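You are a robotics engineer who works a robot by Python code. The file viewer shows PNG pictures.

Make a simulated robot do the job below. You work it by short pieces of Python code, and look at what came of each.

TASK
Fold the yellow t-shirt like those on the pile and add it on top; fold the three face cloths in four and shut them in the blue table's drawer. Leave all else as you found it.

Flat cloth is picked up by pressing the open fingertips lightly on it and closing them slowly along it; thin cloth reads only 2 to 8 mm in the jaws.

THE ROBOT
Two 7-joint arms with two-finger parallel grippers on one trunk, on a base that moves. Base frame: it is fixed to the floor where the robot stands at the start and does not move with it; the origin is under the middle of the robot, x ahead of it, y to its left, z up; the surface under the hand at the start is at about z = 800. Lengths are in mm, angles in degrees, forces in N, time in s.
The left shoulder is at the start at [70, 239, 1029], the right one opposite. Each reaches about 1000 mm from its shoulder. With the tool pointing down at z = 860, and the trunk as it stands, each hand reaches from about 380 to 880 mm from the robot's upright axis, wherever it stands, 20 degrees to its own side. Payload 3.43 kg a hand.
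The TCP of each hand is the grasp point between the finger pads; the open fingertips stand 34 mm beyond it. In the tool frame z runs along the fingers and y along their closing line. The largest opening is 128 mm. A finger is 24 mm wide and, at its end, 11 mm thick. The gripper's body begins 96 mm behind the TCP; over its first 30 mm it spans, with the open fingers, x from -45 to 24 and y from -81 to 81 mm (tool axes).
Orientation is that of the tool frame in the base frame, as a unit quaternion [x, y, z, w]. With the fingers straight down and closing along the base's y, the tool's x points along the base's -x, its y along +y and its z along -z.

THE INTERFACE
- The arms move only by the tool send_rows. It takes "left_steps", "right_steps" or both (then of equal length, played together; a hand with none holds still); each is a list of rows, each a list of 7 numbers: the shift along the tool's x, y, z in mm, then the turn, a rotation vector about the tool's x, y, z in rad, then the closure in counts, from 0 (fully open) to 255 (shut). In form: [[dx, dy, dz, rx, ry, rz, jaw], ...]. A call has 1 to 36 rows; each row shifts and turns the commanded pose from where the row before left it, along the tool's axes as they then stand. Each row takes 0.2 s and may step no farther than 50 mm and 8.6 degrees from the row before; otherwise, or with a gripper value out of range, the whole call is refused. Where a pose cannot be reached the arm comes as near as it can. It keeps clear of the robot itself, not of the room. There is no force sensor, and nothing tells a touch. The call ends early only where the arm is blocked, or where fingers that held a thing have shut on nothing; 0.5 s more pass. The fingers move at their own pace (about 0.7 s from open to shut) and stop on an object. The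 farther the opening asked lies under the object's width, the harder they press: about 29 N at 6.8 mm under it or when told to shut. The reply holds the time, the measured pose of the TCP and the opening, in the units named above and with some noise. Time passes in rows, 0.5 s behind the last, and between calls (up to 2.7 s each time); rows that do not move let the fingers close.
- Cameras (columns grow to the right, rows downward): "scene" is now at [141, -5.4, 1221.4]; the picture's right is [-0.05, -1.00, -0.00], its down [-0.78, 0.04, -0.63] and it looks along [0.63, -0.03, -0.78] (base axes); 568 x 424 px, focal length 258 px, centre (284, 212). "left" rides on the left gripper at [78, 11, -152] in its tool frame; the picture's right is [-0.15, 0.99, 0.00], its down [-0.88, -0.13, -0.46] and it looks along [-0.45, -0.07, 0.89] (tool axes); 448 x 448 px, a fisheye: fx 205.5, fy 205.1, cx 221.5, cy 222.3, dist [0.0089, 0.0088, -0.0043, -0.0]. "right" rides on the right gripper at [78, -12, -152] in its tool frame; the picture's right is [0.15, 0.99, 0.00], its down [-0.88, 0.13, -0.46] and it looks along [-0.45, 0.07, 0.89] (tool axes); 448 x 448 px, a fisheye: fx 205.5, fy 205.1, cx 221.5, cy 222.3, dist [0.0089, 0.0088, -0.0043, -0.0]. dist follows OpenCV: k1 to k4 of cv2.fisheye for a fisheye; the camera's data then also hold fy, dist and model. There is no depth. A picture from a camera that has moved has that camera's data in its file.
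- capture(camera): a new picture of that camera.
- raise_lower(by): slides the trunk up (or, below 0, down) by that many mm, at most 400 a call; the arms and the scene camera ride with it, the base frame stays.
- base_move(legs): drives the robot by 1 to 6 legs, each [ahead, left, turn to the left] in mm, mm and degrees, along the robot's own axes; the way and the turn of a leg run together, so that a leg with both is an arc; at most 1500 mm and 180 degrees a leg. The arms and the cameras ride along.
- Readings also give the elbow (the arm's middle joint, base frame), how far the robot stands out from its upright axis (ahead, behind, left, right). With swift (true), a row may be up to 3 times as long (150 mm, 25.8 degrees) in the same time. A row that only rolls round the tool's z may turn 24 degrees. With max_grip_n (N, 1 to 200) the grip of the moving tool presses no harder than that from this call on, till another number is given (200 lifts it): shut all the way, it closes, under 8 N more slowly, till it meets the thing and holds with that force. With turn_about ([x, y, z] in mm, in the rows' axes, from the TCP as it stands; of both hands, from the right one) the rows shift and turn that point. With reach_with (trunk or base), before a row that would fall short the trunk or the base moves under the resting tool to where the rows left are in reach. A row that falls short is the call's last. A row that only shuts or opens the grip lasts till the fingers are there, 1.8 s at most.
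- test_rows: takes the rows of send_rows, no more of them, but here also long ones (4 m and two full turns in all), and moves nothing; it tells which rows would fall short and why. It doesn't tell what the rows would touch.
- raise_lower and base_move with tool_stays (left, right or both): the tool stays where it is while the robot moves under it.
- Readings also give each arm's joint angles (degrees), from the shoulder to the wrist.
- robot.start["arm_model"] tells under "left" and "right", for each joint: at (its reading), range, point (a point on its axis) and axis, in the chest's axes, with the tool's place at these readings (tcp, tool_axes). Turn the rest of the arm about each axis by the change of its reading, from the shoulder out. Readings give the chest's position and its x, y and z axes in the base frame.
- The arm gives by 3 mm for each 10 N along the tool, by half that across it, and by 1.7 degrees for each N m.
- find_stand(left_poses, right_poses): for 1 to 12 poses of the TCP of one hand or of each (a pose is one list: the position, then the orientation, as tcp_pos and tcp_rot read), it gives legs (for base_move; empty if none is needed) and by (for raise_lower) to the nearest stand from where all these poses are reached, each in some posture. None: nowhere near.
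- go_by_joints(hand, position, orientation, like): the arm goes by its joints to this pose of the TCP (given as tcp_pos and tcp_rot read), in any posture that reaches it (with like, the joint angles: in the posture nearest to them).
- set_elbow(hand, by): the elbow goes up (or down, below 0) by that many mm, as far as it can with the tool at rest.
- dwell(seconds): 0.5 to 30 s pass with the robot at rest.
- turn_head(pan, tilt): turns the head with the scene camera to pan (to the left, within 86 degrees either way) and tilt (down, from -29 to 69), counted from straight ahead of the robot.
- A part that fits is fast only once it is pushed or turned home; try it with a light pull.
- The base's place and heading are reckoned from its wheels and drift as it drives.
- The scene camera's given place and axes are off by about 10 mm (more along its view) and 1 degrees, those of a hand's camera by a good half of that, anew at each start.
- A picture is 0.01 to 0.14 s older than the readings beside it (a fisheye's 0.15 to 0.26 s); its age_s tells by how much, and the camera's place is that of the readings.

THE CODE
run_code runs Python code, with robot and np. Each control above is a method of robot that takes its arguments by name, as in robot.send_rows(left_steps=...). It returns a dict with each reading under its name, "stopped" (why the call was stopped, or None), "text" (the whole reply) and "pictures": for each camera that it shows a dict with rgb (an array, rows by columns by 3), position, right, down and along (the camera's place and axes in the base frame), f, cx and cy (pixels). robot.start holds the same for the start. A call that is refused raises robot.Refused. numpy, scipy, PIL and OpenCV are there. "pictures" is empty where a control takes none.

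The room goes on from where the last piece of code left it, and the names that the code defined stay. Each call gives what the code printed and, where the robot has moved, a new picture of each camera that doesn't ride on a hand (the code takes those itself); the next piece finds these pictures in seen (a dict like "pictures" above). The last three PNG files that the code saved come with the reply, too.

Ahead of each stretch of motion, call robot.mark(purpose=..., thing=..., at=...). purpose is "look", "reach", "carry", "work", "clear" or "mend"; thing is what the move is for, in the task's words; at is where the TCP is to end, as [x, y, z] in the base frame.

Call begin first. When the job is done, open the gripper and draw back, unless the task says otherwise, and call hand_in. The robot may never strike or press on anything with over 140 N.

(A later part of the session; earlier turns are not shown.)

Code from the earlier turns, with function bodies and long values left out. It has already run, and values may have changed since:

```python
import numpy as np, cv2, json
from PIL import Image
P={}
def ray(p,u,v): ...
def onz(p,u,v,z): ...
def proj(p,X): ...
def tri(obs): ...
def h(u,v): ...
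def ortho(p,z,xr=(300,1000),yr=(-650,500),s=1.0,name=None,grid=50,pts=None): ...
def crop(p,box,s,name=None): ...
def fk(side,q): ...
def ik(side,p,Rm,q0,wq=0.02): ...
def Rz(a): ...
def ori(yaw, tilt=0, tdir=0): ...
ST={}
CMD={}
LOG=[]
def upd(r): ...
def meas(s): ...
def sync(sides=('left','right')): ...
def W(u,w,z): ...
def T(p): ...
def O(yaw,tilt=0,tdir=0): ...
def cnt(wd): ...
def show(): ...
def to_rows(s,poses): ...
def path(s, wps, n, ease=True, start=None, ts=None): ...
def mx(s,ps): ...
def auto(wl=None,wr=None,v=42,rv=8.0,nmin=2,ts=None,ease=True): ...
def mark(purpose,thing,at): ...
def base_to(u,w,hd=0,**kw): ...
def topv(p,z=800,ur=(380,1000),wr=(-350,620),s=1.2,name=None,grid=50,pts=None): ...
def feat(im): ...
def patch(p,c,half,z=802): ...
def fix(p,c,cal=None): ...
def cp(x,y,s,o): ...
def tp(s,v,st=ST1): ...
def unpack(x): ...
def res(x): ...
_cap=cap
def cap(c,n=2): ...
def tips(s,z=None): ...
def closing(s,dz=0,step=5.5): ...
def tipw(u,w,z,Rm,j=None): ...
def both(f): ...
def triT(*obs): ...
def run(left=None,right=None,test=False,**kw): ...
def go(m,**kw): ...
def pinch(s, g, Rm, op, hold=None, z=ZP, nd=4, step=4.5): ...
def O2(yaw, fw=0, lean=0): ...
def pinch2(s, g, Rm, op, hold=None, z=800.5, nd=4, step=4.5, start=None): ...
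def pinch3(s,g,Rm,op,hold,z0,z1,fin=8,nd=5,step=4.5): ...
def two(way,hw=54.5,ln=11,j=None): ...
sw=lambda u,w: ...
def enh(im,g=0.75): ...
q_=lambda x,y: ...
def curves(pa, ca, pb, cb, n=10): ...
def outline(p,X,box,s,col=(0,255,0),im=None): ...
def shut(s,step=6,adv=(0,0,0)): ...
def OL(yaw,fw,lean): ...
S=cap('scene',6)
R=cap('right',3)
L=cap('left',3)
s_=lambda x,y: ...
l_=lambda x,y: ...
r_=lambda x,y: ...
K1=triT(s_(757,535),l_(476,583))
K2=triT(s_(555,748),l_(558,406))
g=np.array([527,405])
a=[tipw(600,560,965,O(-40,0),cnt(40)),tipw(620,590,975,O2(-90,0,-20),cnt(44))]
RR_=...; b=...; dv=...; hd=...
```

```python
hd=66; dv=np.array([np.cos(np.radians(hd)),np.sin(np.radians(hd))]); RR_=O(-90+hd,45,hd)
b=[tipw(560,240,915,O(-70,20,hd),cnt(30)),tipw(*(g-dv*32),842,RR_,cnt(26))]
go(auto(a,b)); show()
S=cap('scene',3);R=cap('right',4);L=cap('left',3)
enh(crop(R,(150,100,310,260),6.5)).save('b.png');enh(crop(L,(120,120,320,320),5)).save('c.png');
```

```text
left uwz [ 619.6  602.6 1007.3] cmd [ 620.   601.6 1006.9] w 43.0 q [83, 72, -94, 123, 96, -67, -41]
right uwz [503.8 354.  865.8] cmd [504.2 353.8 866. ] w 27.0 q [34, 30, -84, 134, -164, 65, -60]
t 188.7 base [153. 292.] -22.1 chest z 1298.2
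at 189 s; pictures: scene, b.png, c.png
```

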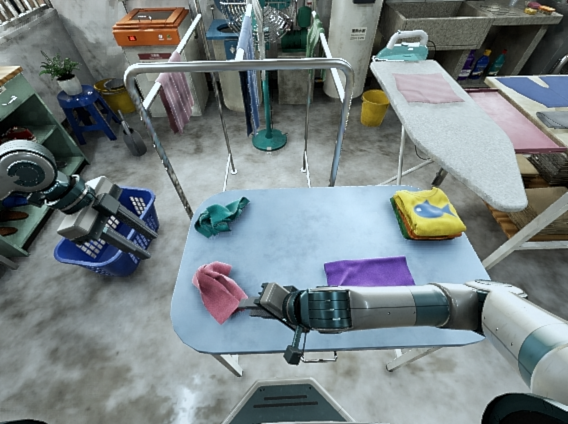

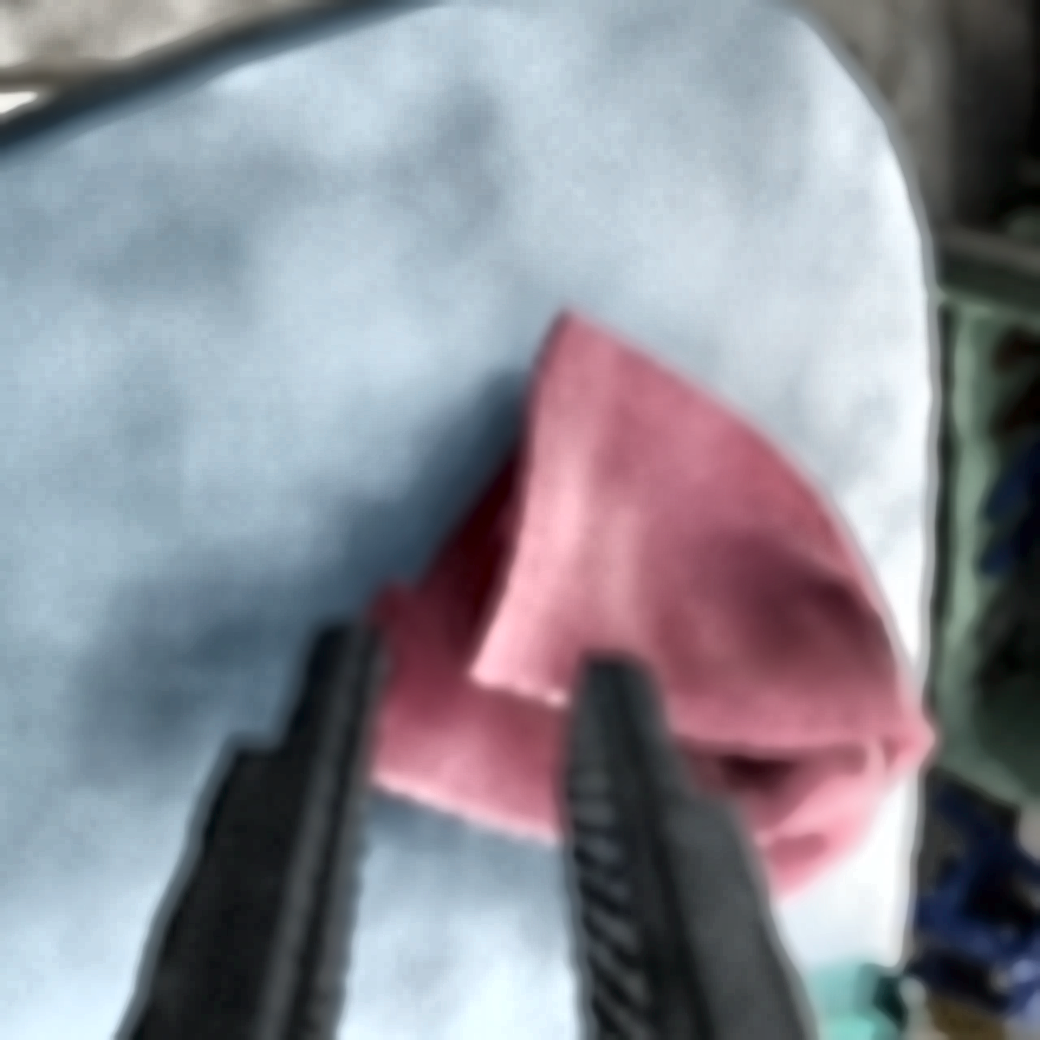

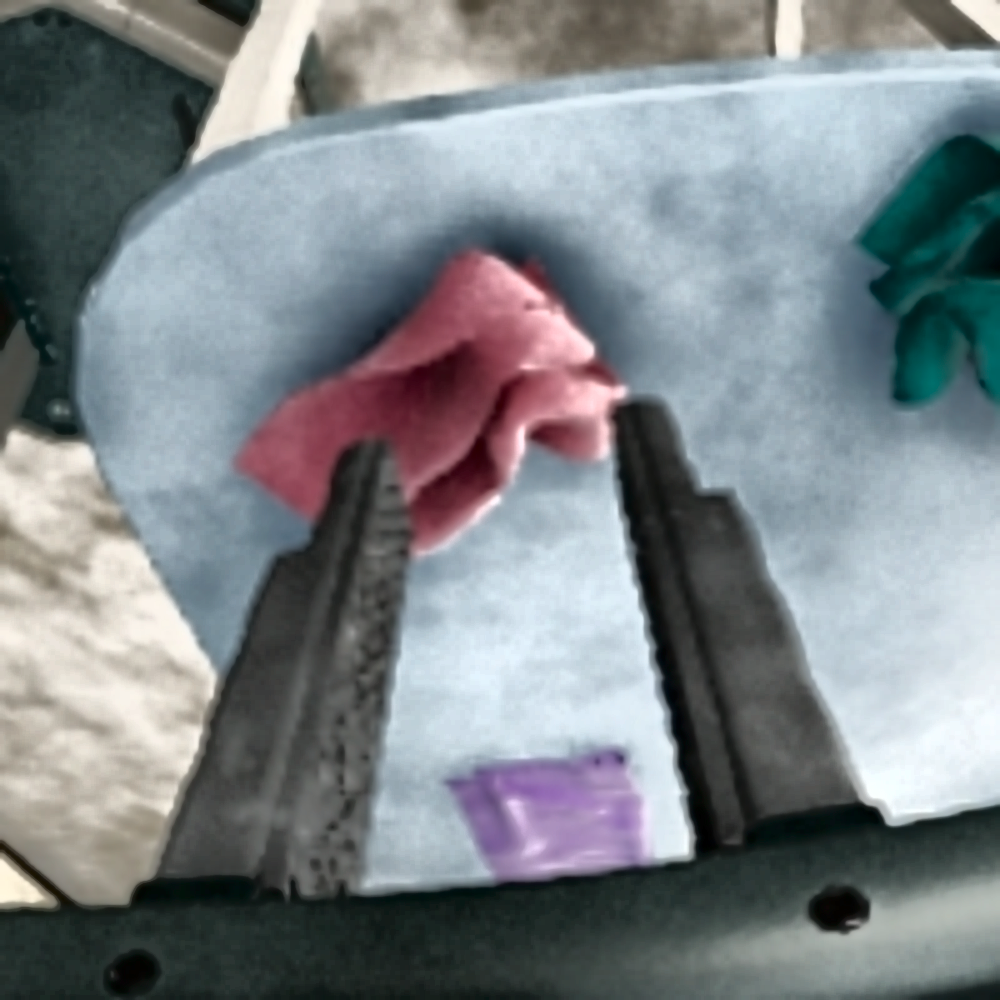

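```python
r_=lambda x,y:(R,cp(x,y,6.5,(150,100)))
print('K1',triT(s_(757,535),r_(472,675)),'K2',triT(s_(555,748),r_(568,308)),'bump',triT(s_(785,608),r_(385,590)))
curves(S,[s_(*q)[1] for q in[(757,535),(700,592),(650,655),(555,748)]],R,[r_(*q)[1] for q in[(472,675),(508,580),(525,450),(540,365),(568,308)]],7)
for q in[(420,585),(470,510),(385,590),(375,780)]: print(T(onz(R,*r_(*q)[1],802)).round(0))
```

```text
K1 (array([534., 396., 815.]), [0.1, 0.1]) K2 (array([487., 447., 800.]), [0.3, 0.3]) bump (array([517., 390., 803.]), [1.2, 1.2])
0.0 0.0 [534. 396. 815.] [0.1, 0.1]
0.17 0.18 [525. 405. 814.] [0.0, 0.0]
0.33 0.35 [517. 413. 812.] [0.0, 0.0]
0.5 0.53 [509. 421. 808.] [0.1, 0.1]
0.67 0.69 [502. 430. 803.] [0.0, 0.0]
0.83 0.85 [495. 439. 799.] [0.0, 0.0]
1.0 1.0 [487. 447. 800.] [0.3, 0.3]
[521. 399. 802.]
[513. 413. 802.]
[517. 392. 802.]
[553. 379. 802.]
at 189 s; pictures: none, as the robot has not moved
```

```python
def scoop(s,e,zlow,hd,tl,Rm,op=24,back=16,rise=3,nd=6):
    # e: where the lower finger's inner tip edge is to stand; closes with that finger still
    dv=np.array([np.cos(np.radians(hd)),np.sin(np.radians(hd))]); c,sn=np.cos(np.radians(tl)),np.sin(np.radians(tl))
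    f=lambda e,z,o,j:tipw(*(e+dv*c*o/2),z+sn*o/2,Rm,j)
    a=path(s,[f(e-dv*(back+3),zlow+8,op,cnt(op)),f(e-dv*back,zlow,op,cnt(op))],nd)
    a+=path(s,[f(e,zlow,op,cnt(op))],3,start=a[-1])
    n=int(round((op-2)/4.4))
    b=[f(e,zlow+rise*(i+1)/n,op-(op-2)*(i+1)/n,cnt(op-(op-2)*(i+1)/n) if i<n-1 else 255) for i in range(n)]
    return a,b+[b[-1]]
RR_=O(-90+hd,32,hd)
a,b=scoop('right',np.array([529.5,411.]),808.7,hd,32,RR_)
go(dict(right=a)); show()
R=cap('right',2);enh(crop(R,(170,130,290,250),8)).save('a.png')
```

```text
left uwz [ 619.4  602.7 1007.2] cmd [ 620.   601.6 1006.9] w 43.0 q [83, 72, -94, 123, 96, -67, -41]
right uwz [526.1 404.  844.1] cmd [526.3 403.8 843.9] w 24.2 q [40, 17, -84, 123, -153, 78, -60]
t 190.9 base [153. 292.] -22.1 chest z 1298.1
at 191 s; pictures: scene, a.png
```

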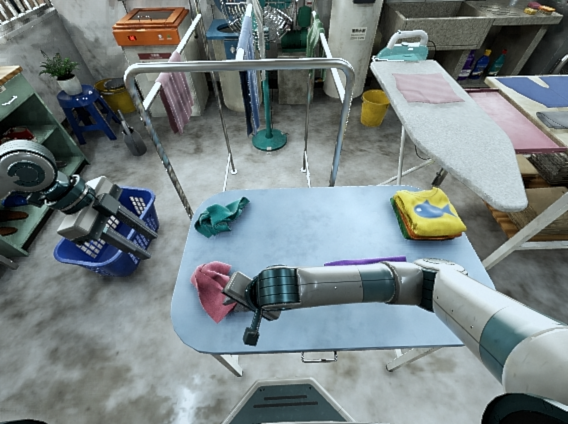

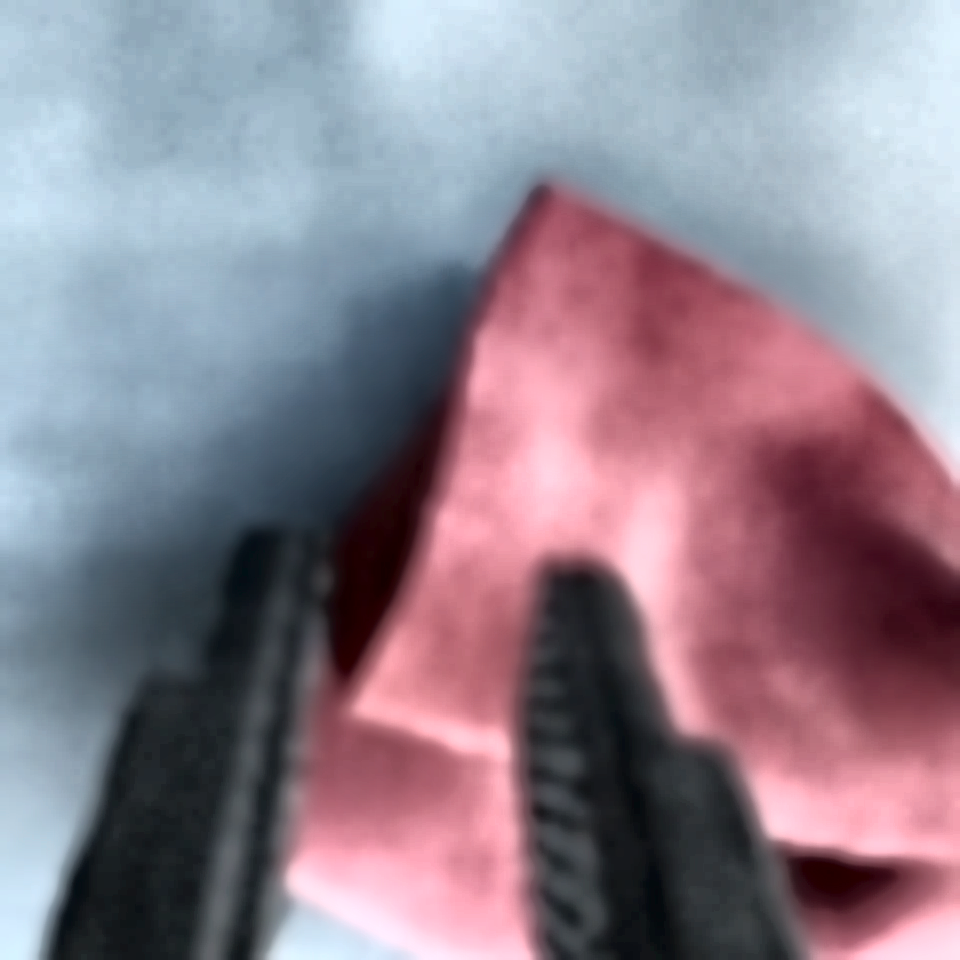

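```python
r_=lambda x,y:(R,cp(x,y,8,(170,130)))
p,Rm=meas('right')
for q,z in[((352,712),815),((405,590),813),((440,450),809),((548,182),800),((288,880),803)]:
    X=onz(R,*r_(*q)[1],z); print(T(X).round(0),'tool',(Rm.T@(X-p)).round(0))
```

```text
[539. 408. 815.] tool [-10.  -7.  30.]
[528. 420. 813.] tool [ 4. -3. 35.]
[516. 431. 809.] tool [20. -1. 41.]
[494. 459. 800.] tool [51.  8. 57.]
[568. 397. 803.] tool [-41. -13.  40.]
at 191 s; pictures: none, as the robot has not moved
```

```python
mark('mend','pink face cloth',W(503,480,838))
RL=O2(-90,0,-30)
a=auto([tipw(520,490,870,RL,cnt(14)),tipw(504,460,825,RL),tipw(504,458,808,RL)],None,v=40)['left']
go(dict(left=a))
p,Rm=CMD['right']
mark('reach','pink face cloth',p+W(*(dv*15),0))
go(dict(right=path('right',[(p+W(*(dv*15+np.array([2,-1])),0),None,None)],4))); show()
R=cap('right',2);enh(crop(R,(170,130,290,250),8)).save('a.png')
p,Rm=meas('right')
```

```text
left uwz [503.7 475.2 837.5] cmd [504.  475.  837.4] w 14.6 q [58, 62, -102, 131, 58, -42, -17]
right uwz [533.4 416.5 843.8] cmd [534.4 416.5 843.9] w 24.2 q [40, 15, -84, 121, -152, 78, -60]
t 194.3 base [153. 292.] -22.1 chest z 1298.2
at 194 s; pictures: scene, a.png
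```

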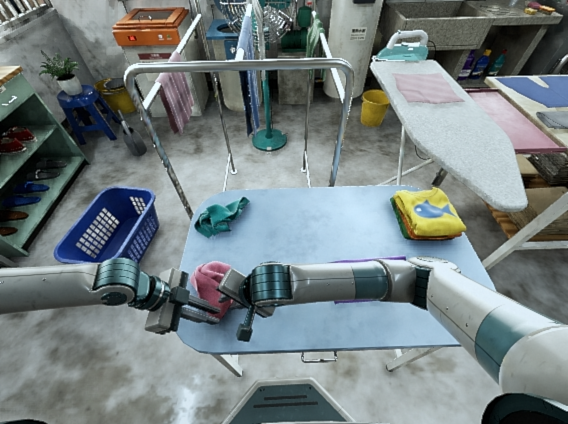

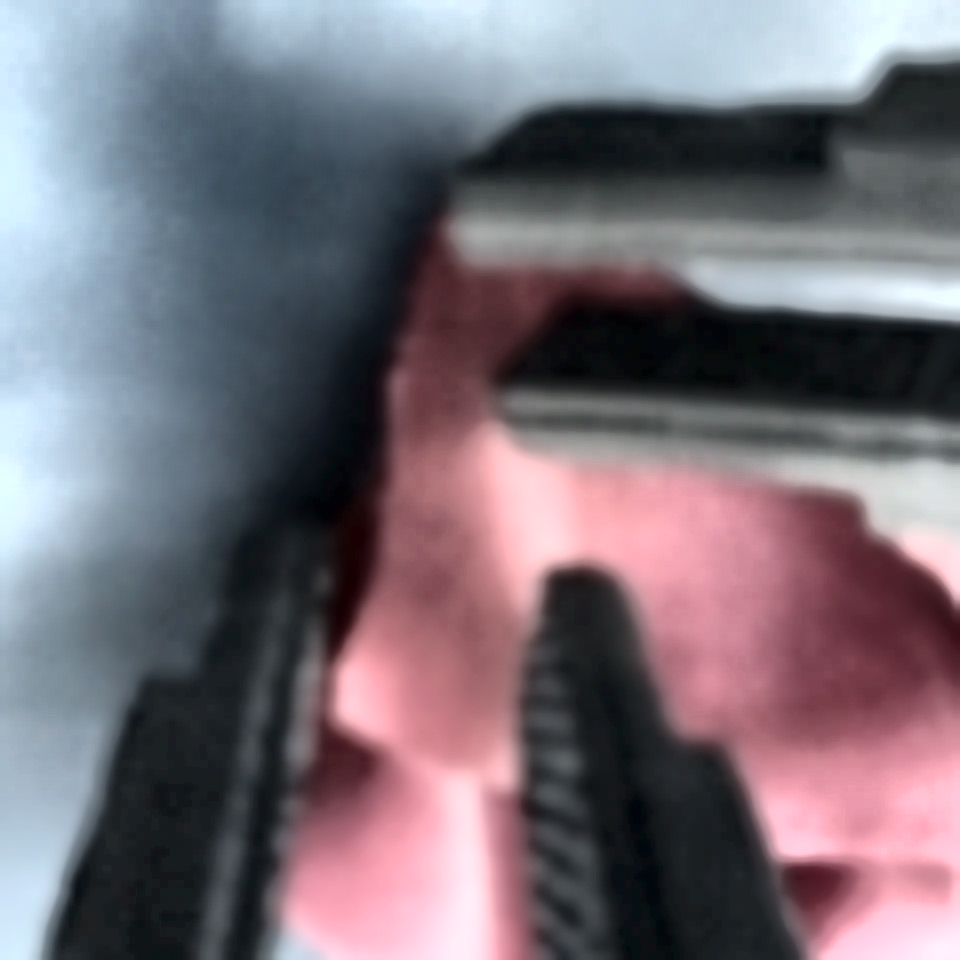

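```python
e=np.array([529.5,411.])+dv*15+[2,-1]
_,b=scoop('right',e,808.7,hd,32,RR_,rise=1.5)
mark('work','pink face cloth',b[-1][0])
run(right=b); show()
R=cap('right',2);enh(crop(R,(170,130,290,250),8)).save('a.png')
```

```text
left uwz [503.6 475.  837.5] cmd [504.  475.  837.4] w 14.6 q [58, 62, -102, 131, 58, -42, -17]
right uwz [529.9 408.4 840.1] cmd [530.6 408.  839.6] w 9.0 q [40, 16, -84, 122, -153, 77, -60]
t 195.7 base [153. 292.] -22.1 chest z 1298.2
at 196 s; pictures: scene, a.png
```

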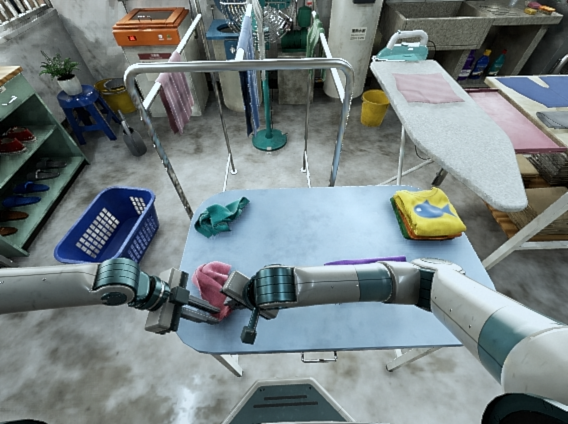

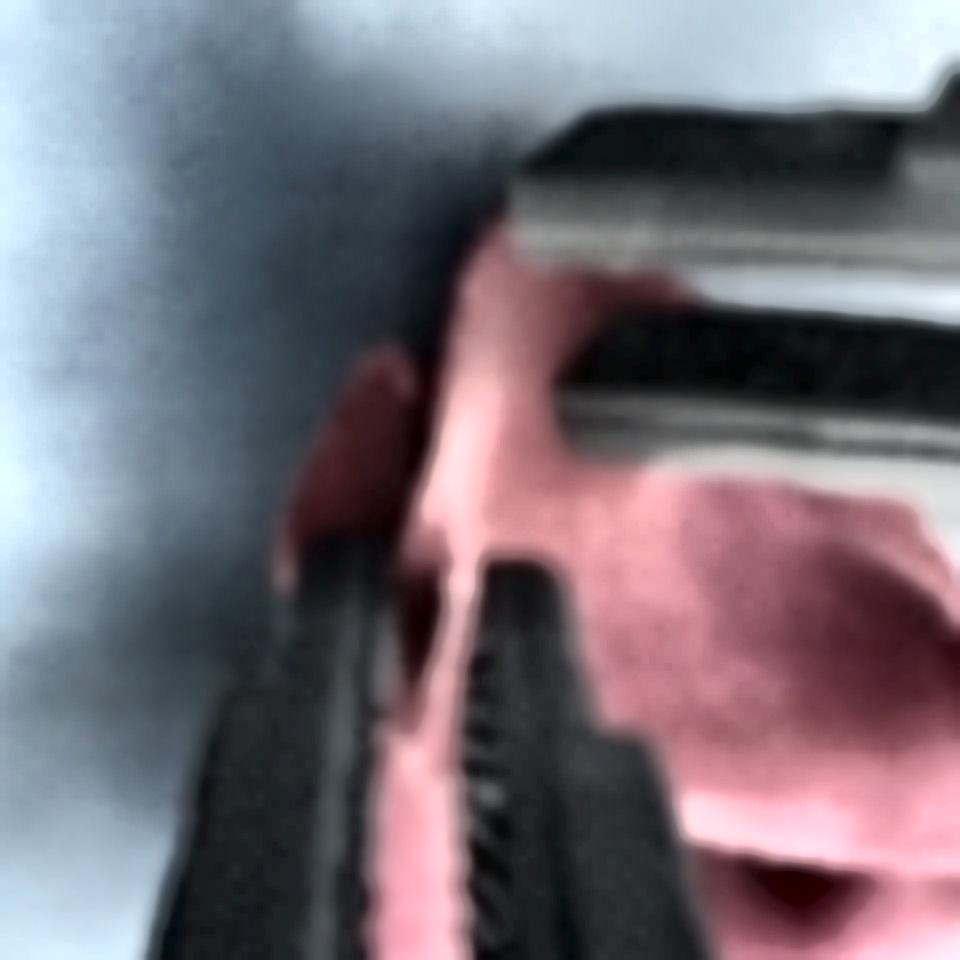

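```python
L=cap('left',3);R=cap('right',3);S=cap('scene',4)
enh(crop(L,(150,130,320,300),6)).save('b.png');crop(R,(190,165,270,275),9,'a.png');crop(S,(180,255,260,335),10,'c.png')
print(LOG[-1])
```

```text
clock: 195.7
left_tcp_pos: [644.9, 251.8, 837.5]
left_tcp_rot: [0.801, 0.54, -0.215, 0.145]
left_width: 14.6
left_joint angles: [57.7, 61.9, -102.5, 131.4, 58.3, -42.3, -16.9]
left_elbow: [715.0, 674.0, 1170.0]
right_tcp_pos: [644.3, 180.2, 840.1]
right_tcp_rot: [0.376, 0.885, 0.253, 0.107]
right_width: 9.0
right_joint angles: [39.8, 16.3, -84.5, 121.9, -153.1, 77.3, -59.8]
right_elbow: [442.0, -220.0, 978.0]
right joints allow a turn about the tool's z of: [270.0, -180.0]
trunk travel left (down, up): [-779.0, 161.0]
robot x, y, heading: [251.3, 213.4, -22.1]
stands out: [420.0, 300.0, 680.0, 400.0]
chest position: [252.4, 212.6, 1298.2]
chest axes: [[0.9273, -0.3743, -0.0028], [0.3743, 0.9273, -0.0012], [0.0031, 0.0001, 1.0]]
head pan, tilt: [-3.1, 50.9]
at 196 s; pictures: b.png, a.png, c.png
```

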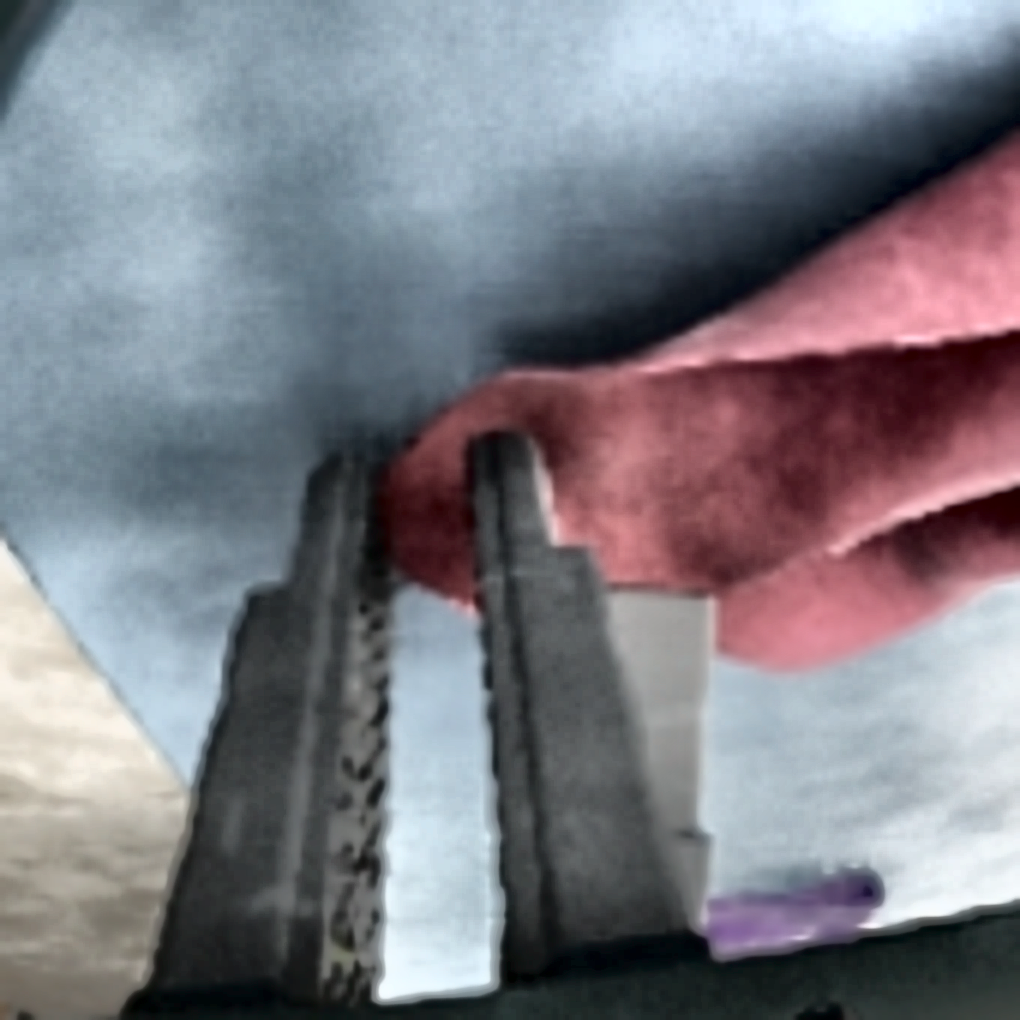

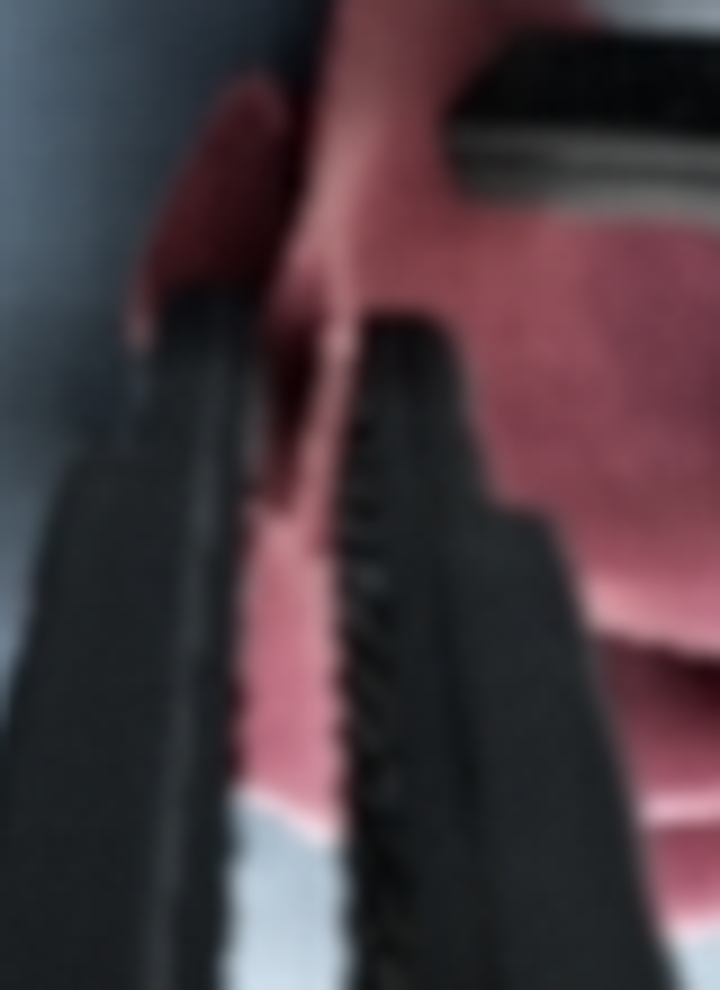

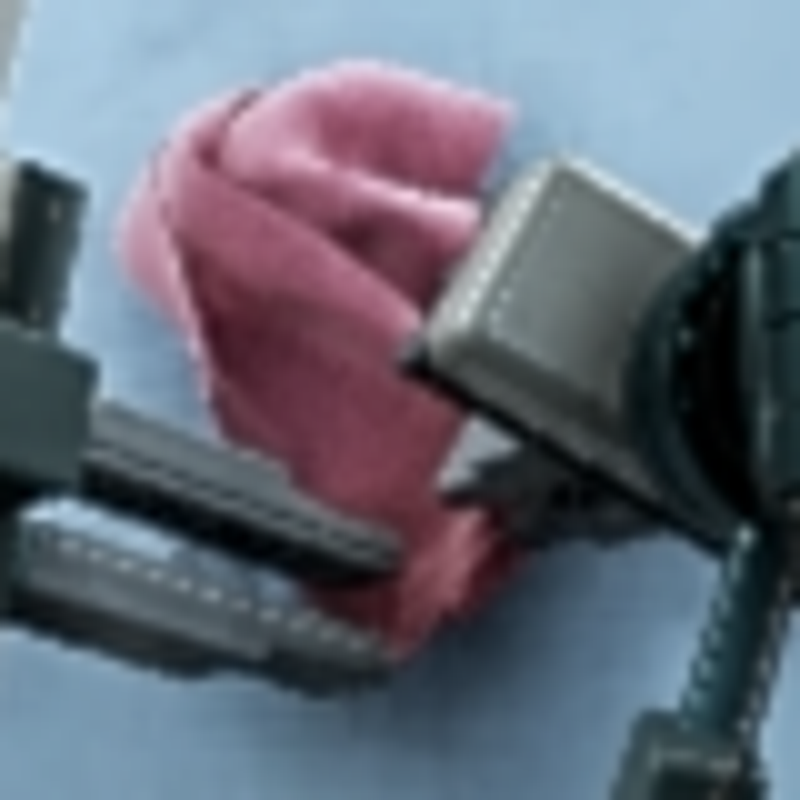

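```python
p,Rm=meas('right')
def intool(pic,uv,s,y=0):
    p,Rm=meas(s); o=Rm.T@(pic['position']-p); d=Rm.T@ray(pic,*uv); return o,d
for q in[(345,330),(325,430),(300,540),(270,515),(265,350)]:
    o,d=intool(R,cp(*q,9,(190,165)),'right')
    print(q,[ (o+d*(x-o[0])/d[0]).round(0).tolist() for x in(12,0,-12,-20)])
```

```text
(345, 330) [[12.0, 3.0, 22.0], [0.0, 5.0, 54.0], [-12.0, 8.0, 85.0], [-20.0, 9.0, 106.0]]
(325, 430) [[12.0, 1.0, -2.0], [0.0, 3.0, 25.0], [-12.0, 4.0, 52.0], [-20.0, 6.0, 70.0]]
(300, 540) [[12.0, -2.0, -23.0], [0.0, 0.0, 0.0], [-12.0, 2.0, 23.0], [-20.0, 3.0, 39.0]]
(270, 515) [[12.0, -4.0, -19.0], [0.0, -3.0, 4.0], [-12.0, -2.0, 28.0], [-20.0, -1.0, 44.0]]
(265, 350) [[12.0, -5.0, 14.0], [0.0, -4.0, 44.0], [-12.0, -3.0, 74.0], [-20.0, -2.0, 94.0]]
at 196 s; pictures: none, as the robot has not moved
```

```python
mark('work','pink face cloth',W(600,330,1179))
a=[tipw(508,475,835,O2(-90,0,-30)),tipw(545,530,900,O2(-90,0,-38),cnt(30)),tipw(600,550,975,O2(-90,0,-48),cnt(40))]
b=[tipw(540,421,812,RR_),tipw(550,405,900,O(-24,22,66)),tipw(600,335,1145,O(-35,4,66))]
ts=np.cumsum([2,5,9.])
go(dict(left=path('left',a,17,ts=ts),right=path('right',b,17,ts=ts))); show()
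for i in range(4): _cap('scene',1)
S=cap('scene',1);R=cap('right',1);L=cap('left',1)
enh(crop(S,(190,170,320,300),7.5)).save('a.png');enh(crop(R,(150,110,320,280),5.5)).save('b.png');enh(crop(L,(100,130,340,330),4.3)).save('c.png')
```

```text
left uwz [599.3 575.5 998.1] cmd [600.  575.3 997.8] w 38.4 q [73, 78, -93, 118, 124, -48, -72]
right uwz [ 598.6  334.3 1179.2] cmd [ 599.   332.8 1178.9] w 3.5 q [95, 12, -75, 116, -81, 99, -40]
t 200.0 base [153. 292.] -22.1 chest z 1294.6
at 202 s; pictures: scene, a.png, b.png, c.png
```

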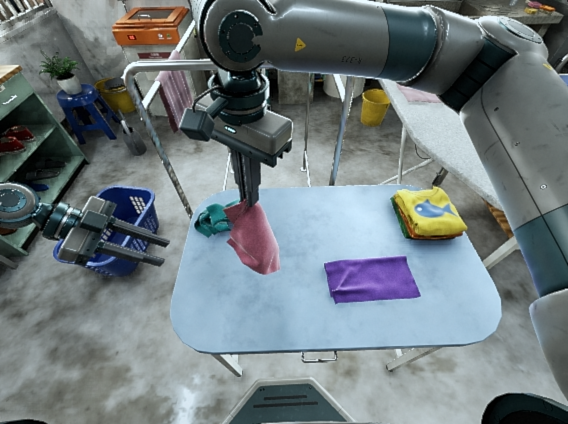

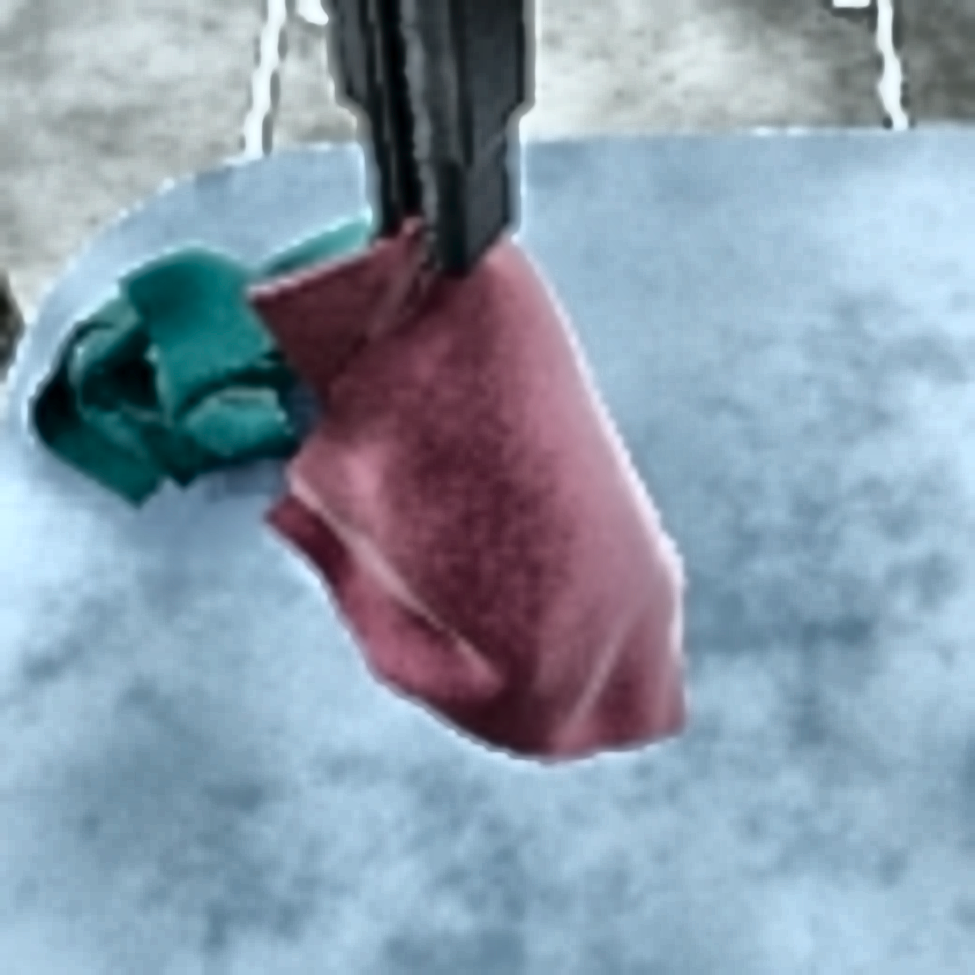

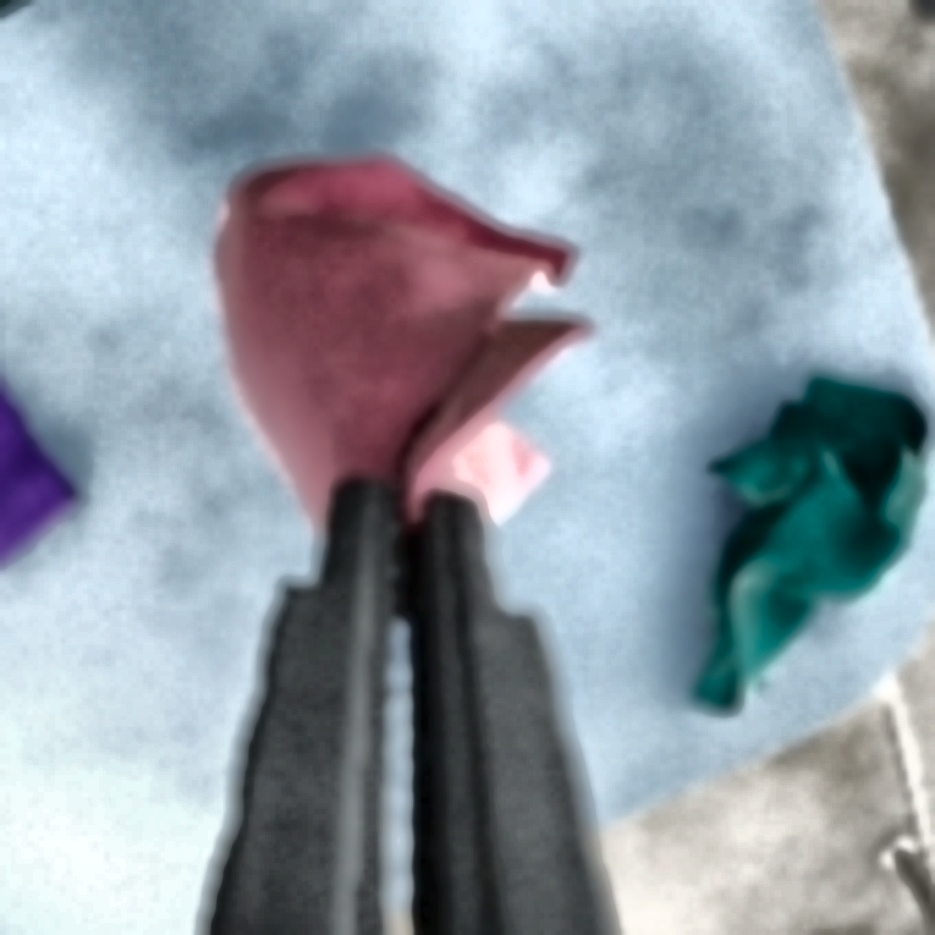

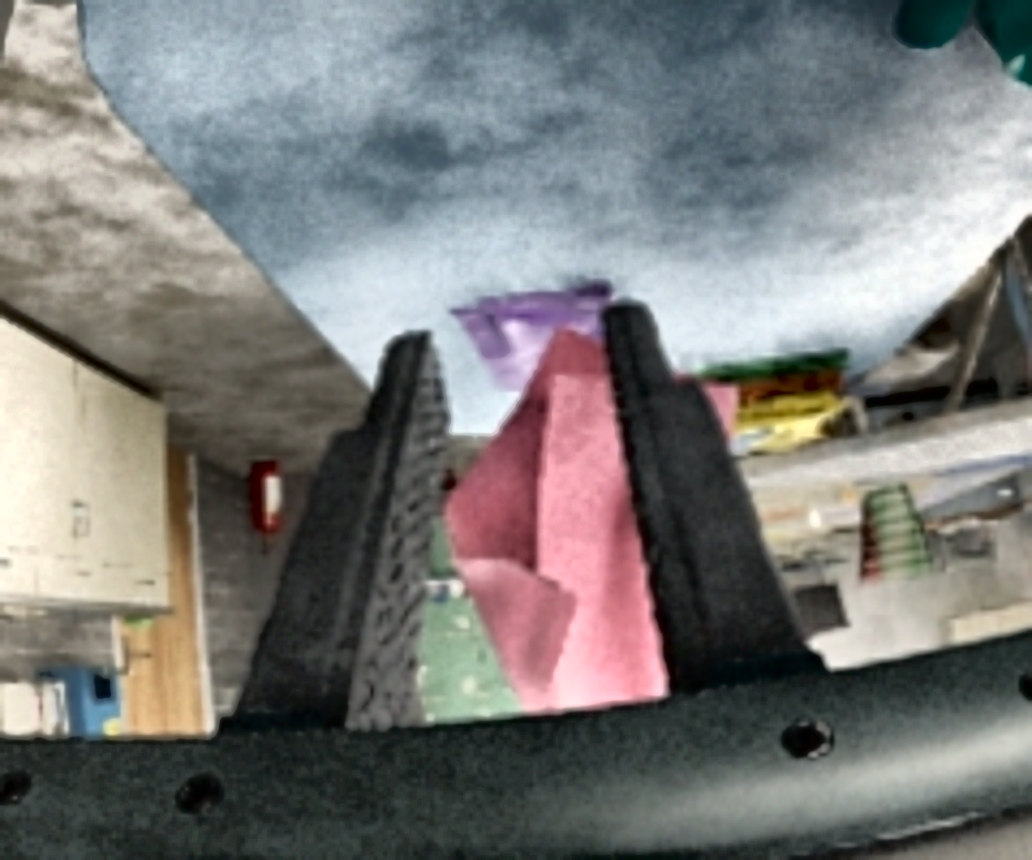

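```python
S=cap('scene',4);R=cap('right',3);L=cap('left',3)
def epi(pa,uva,pb,box,s,ts=range(150,900,25)):
    X=pa['position']+np.outer(list(ts),ray(pa,*uva)); return ((proj(pb,X)+.5-np.array(box[:2]))*s)
bS=(210,190,300,285);bR=(180,125,275,220);bL=(190,195,290,300)
ims={k:np.array(enh(crop(p,b,10))) for k,p,b in(('S',S,bS),('R',R,bR),('L',L,bL))}
r_=lambda x,y:(R,cp(x,y,5.5,(150,110)))
for i,q in enumerate([(592,327),(575,255),(540,278),(548,462),(228,195),(385,160)]):
    col=[(255,0,0),(0,255,0),(0,0,255),(255,255,0),(0,255,255),(255,255,255)][i]
    cv2.circle(ims['R'],tuple(((r_(*q)[1]+.5-np.array(bR[:2]))*10).astype(int)),8,col,1)
    for k,p,b in(('S',S,bS),('L',L,bL)):
        cv2.polylines(ims[k],[epi(R,r_(*q)[1],p,b,10,range(190,540,10)).astype(np.int32)],False,col,1)
for k,n in(('S','a'),('R','b'),('L','c')): Image.fromarray(ims[k]).save(n+'.png')
```

```text
at 202 s; pictures: a.png, b.png, c.png
```

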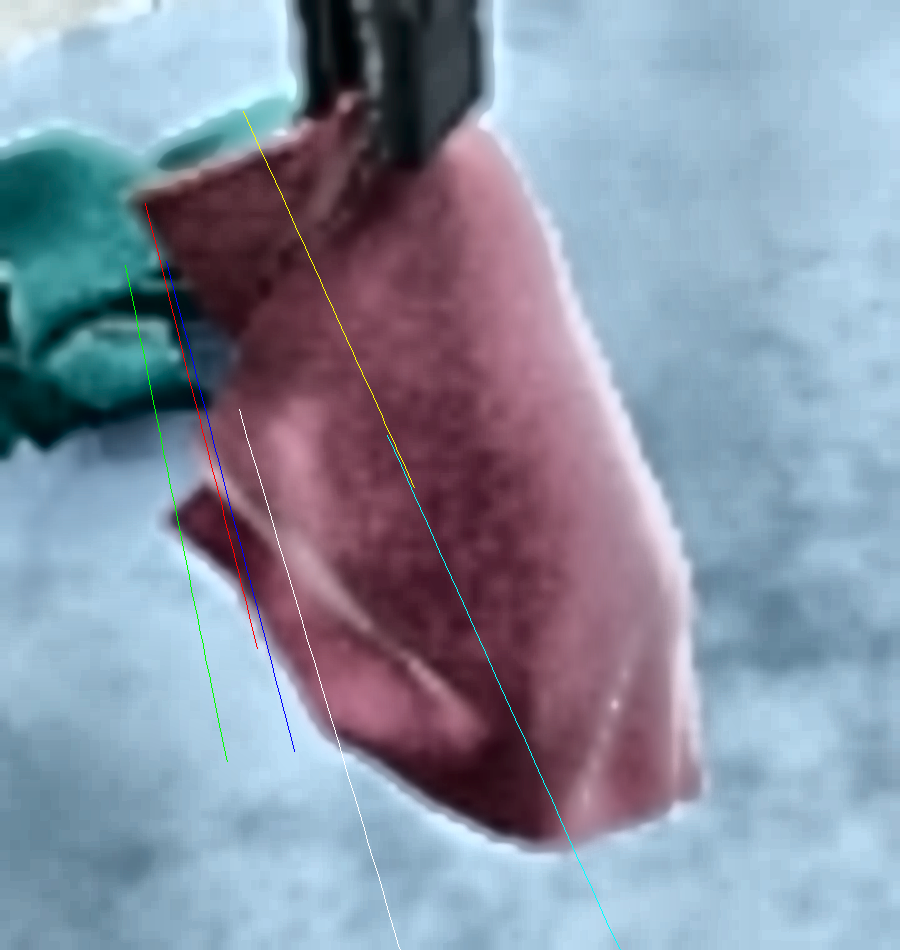

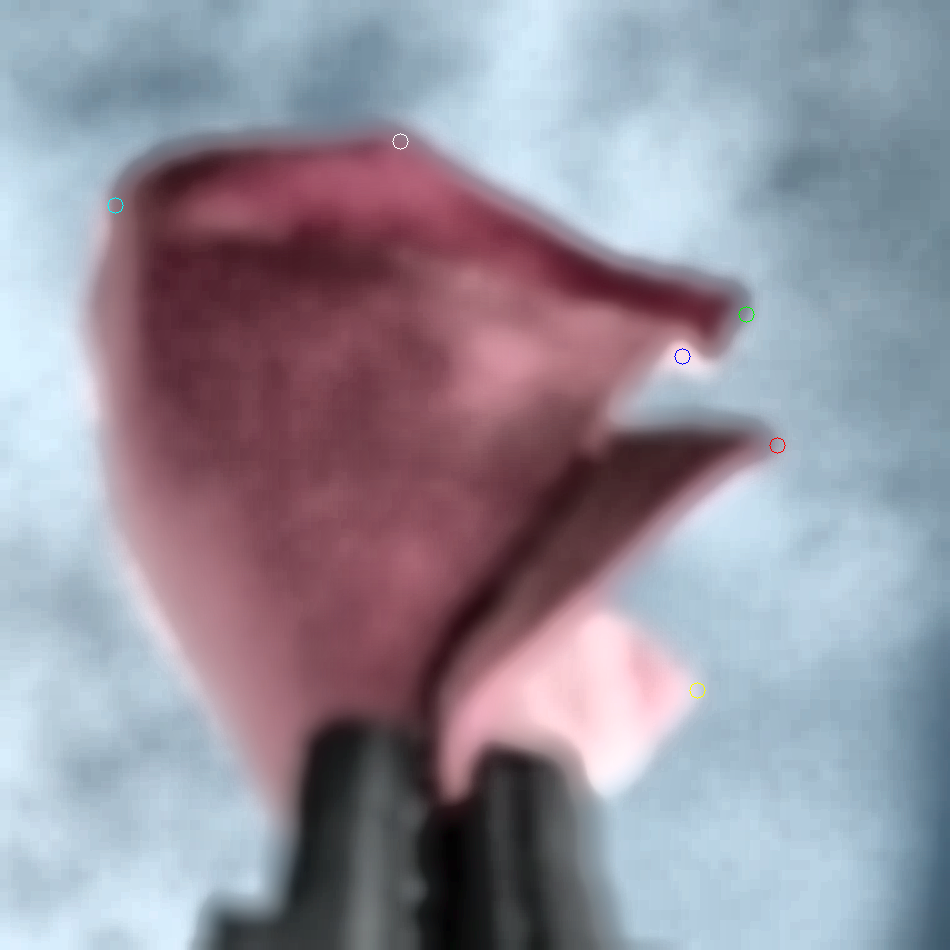

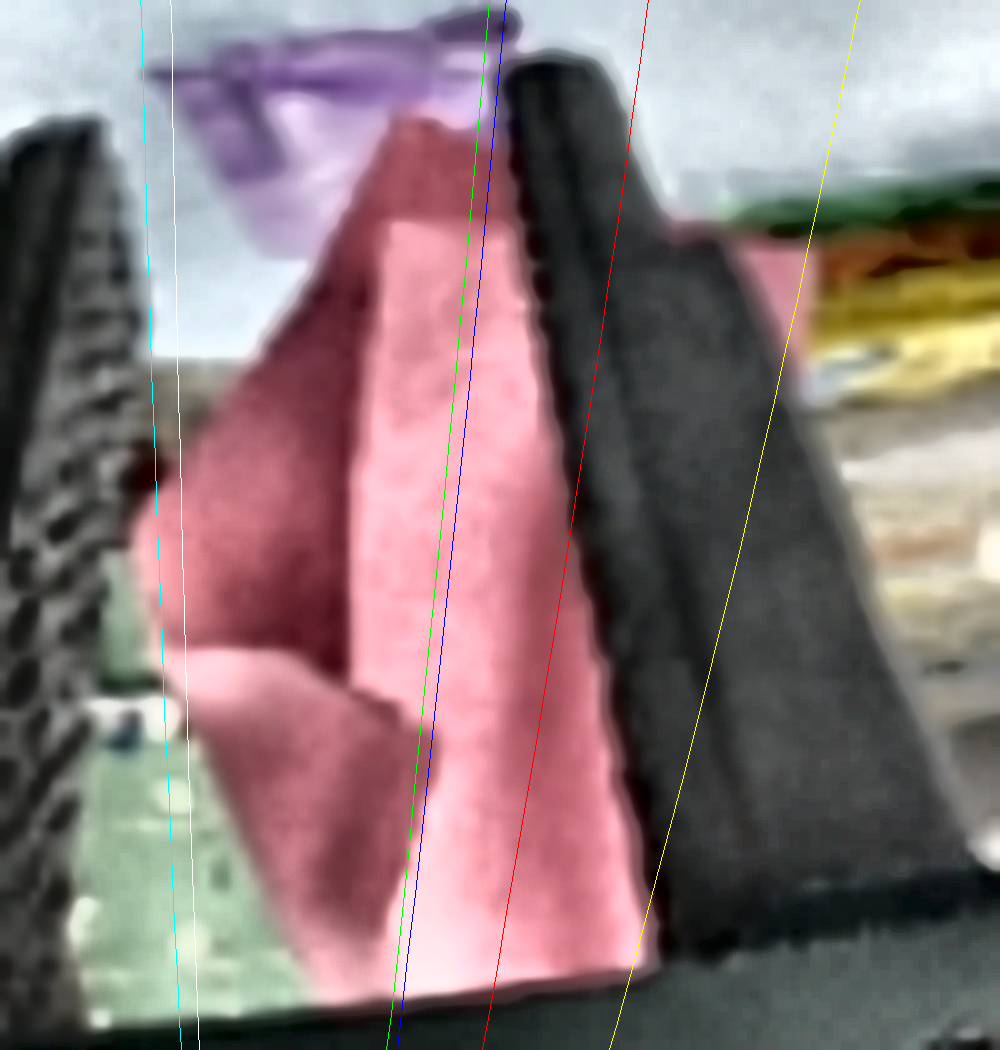

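```python
s_=lambda x,y:(S,cp(x,y,10,bS[:2])); r_=lambda x,y:(R,cp(x,y,10,bR[:2])); l_=lambda x,y:(L,cp(x,y,10,bL[:2]))
tip=T(tp('right',[0,0,28],ST)); print(tip.round(0))
for nm,o in dict(red=[s_(133,200),r_(775,445)],green=[s_(165,520),r_(745,300),l_(430,730)],blue=[s_(200,465),r_(690,360)],yellow=[r_(700,690),l_(815,250)],white=[s_(330,740),r_(400,125),l_(150,650)],cyan=[s_(550,850),r_(130,185),l_(135,520)],low=[s_(705,790),l_(400,120)]).items():
    X,e=triT(*o); print(nm,X,e,'from grip',np.linalg.norm(X-tip).round(0))
for t in(200,240,280,320): print(T(L['position']+ray(L,*l_(390,222)[1])*t).round(0), T(L['position']+ray(L,*l_(390,222)[1])*(t+160)).round(0))
crop(R,(205,140,265,215),13,'a.png');crop(S,(215,192,262,245),18,'b.png');
```

```text
[ 599.  336. 1151.]
red [ 579.  382. 1146.] [1.0, 1.0] from grip 51.0
green [ 594.  400. 1024.] [2.3, 0.8, 3.0] from grip 143.0
blue [ 593.  388. 1042.] [1.7, 1.7] from grip 121.0
yellow [679. 370. 944.] [0.6, 0.6] from grip 225.0
white [ 547.  366. 1003.] [0.9, 1.7, 2.5] from grip 160.0
cyan [537. 322. 971.] [0.9, 1.6, 0.9] from grip 191.0
low [599. 287. 877.] [3.5, 3.5] from grip 279.0
[606. 556. 981.] [601. 402. 937.]
[605. 517. 970.] [600. 364. 925.]
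[603. 479. 959.] [598. 325. 914.]
[602. 441. 948.] [597. 287. 903.]
at 202 s; pictures: a.png, b.png
```

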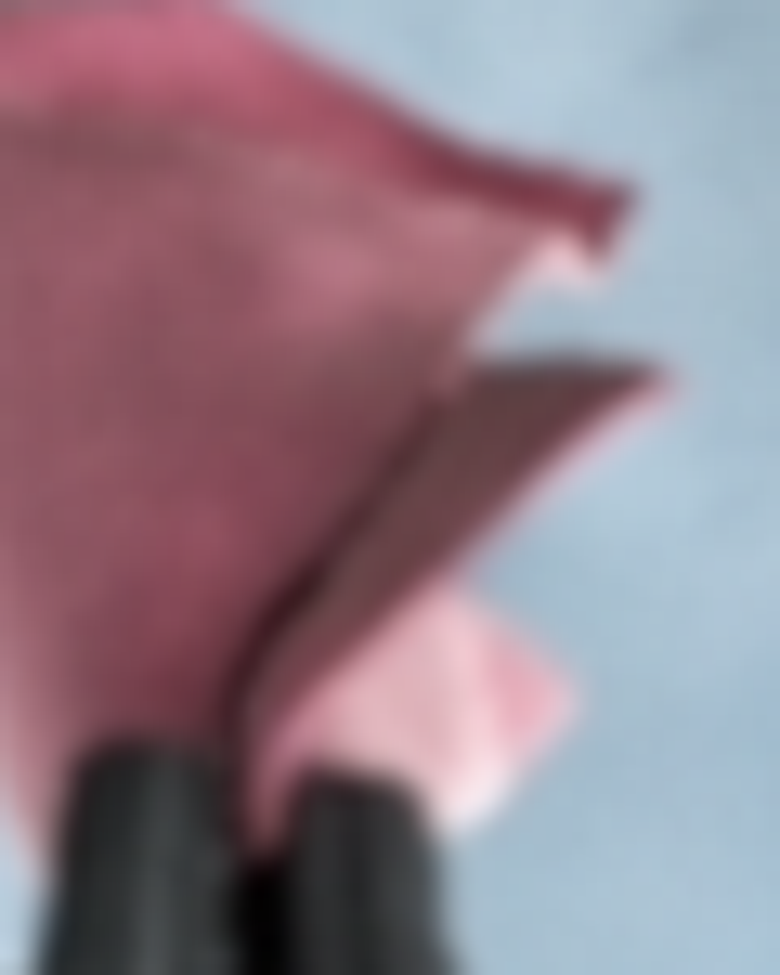

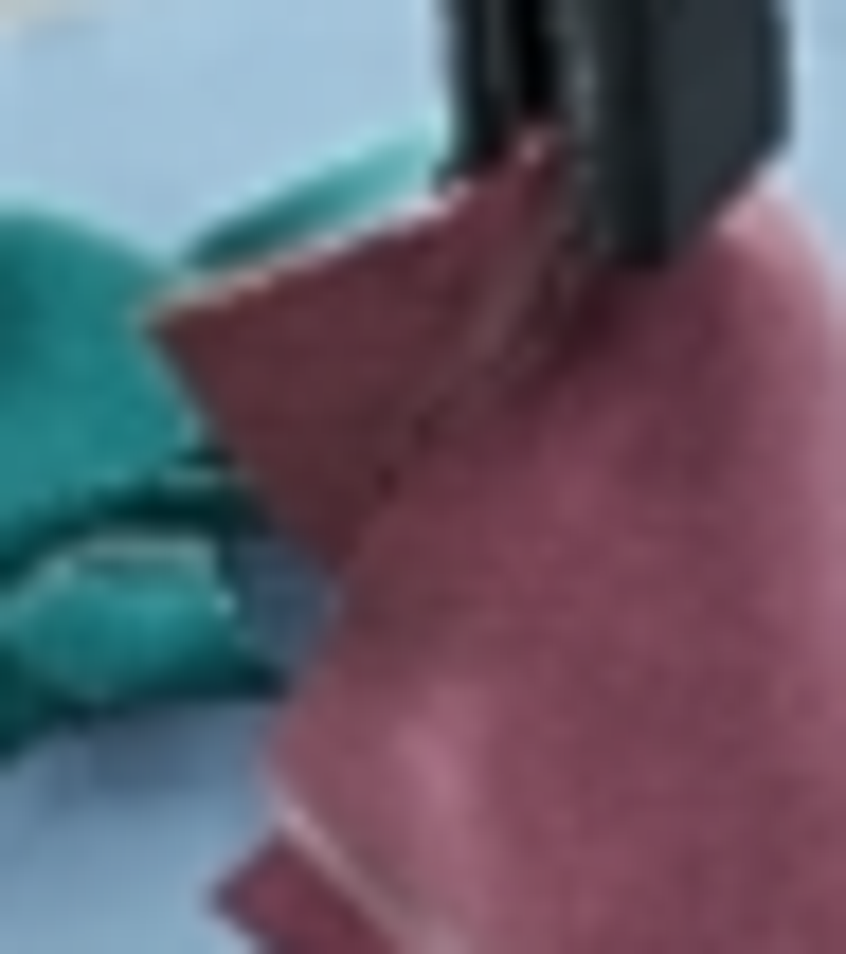

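```python
mark('reach','pink face cloth',W(594,378,1036))
p,Rm=CMD['right']
b=path('right',[tipw(640,320,1145,Rz(40)@Rm)],12)
a=path('left',[tipw(594,425,1052,O2(-90,0,-64),cnt(34))],12)
go(dict(left=a,right=b)); show()
for i in range(4): _cap('scene',1)
S=cap('scene',2);R=cap('right',2);L=cap('left',2)
bS=(200,175,300,275);bR=(180,125,275,220);bL=(180,160,300,300)
enh(crop(S,bS,10)).save('a.png');enh(crop(R,bR,10)).save('b.png');enh(crop(L,bL,7)).save('c.png')
```

```text
left uwz [ 593.8  456.  1066.8] cmd [ 594.   455.6 1066.9] w 35.4 q [71, 71, -90, 126, 133, -35, -70]
right uwz [ 640.5  319.3 1179.3] cmd [ 640.7  317.7 1178.9] w 3.4 q [96, 15, -78, 109, -80, 97, -89]
t 205.1 base [153. 292.] -22.1 chest z 1298.5
at 206 s; pictures: scene, a.png, b.png, c.png
```

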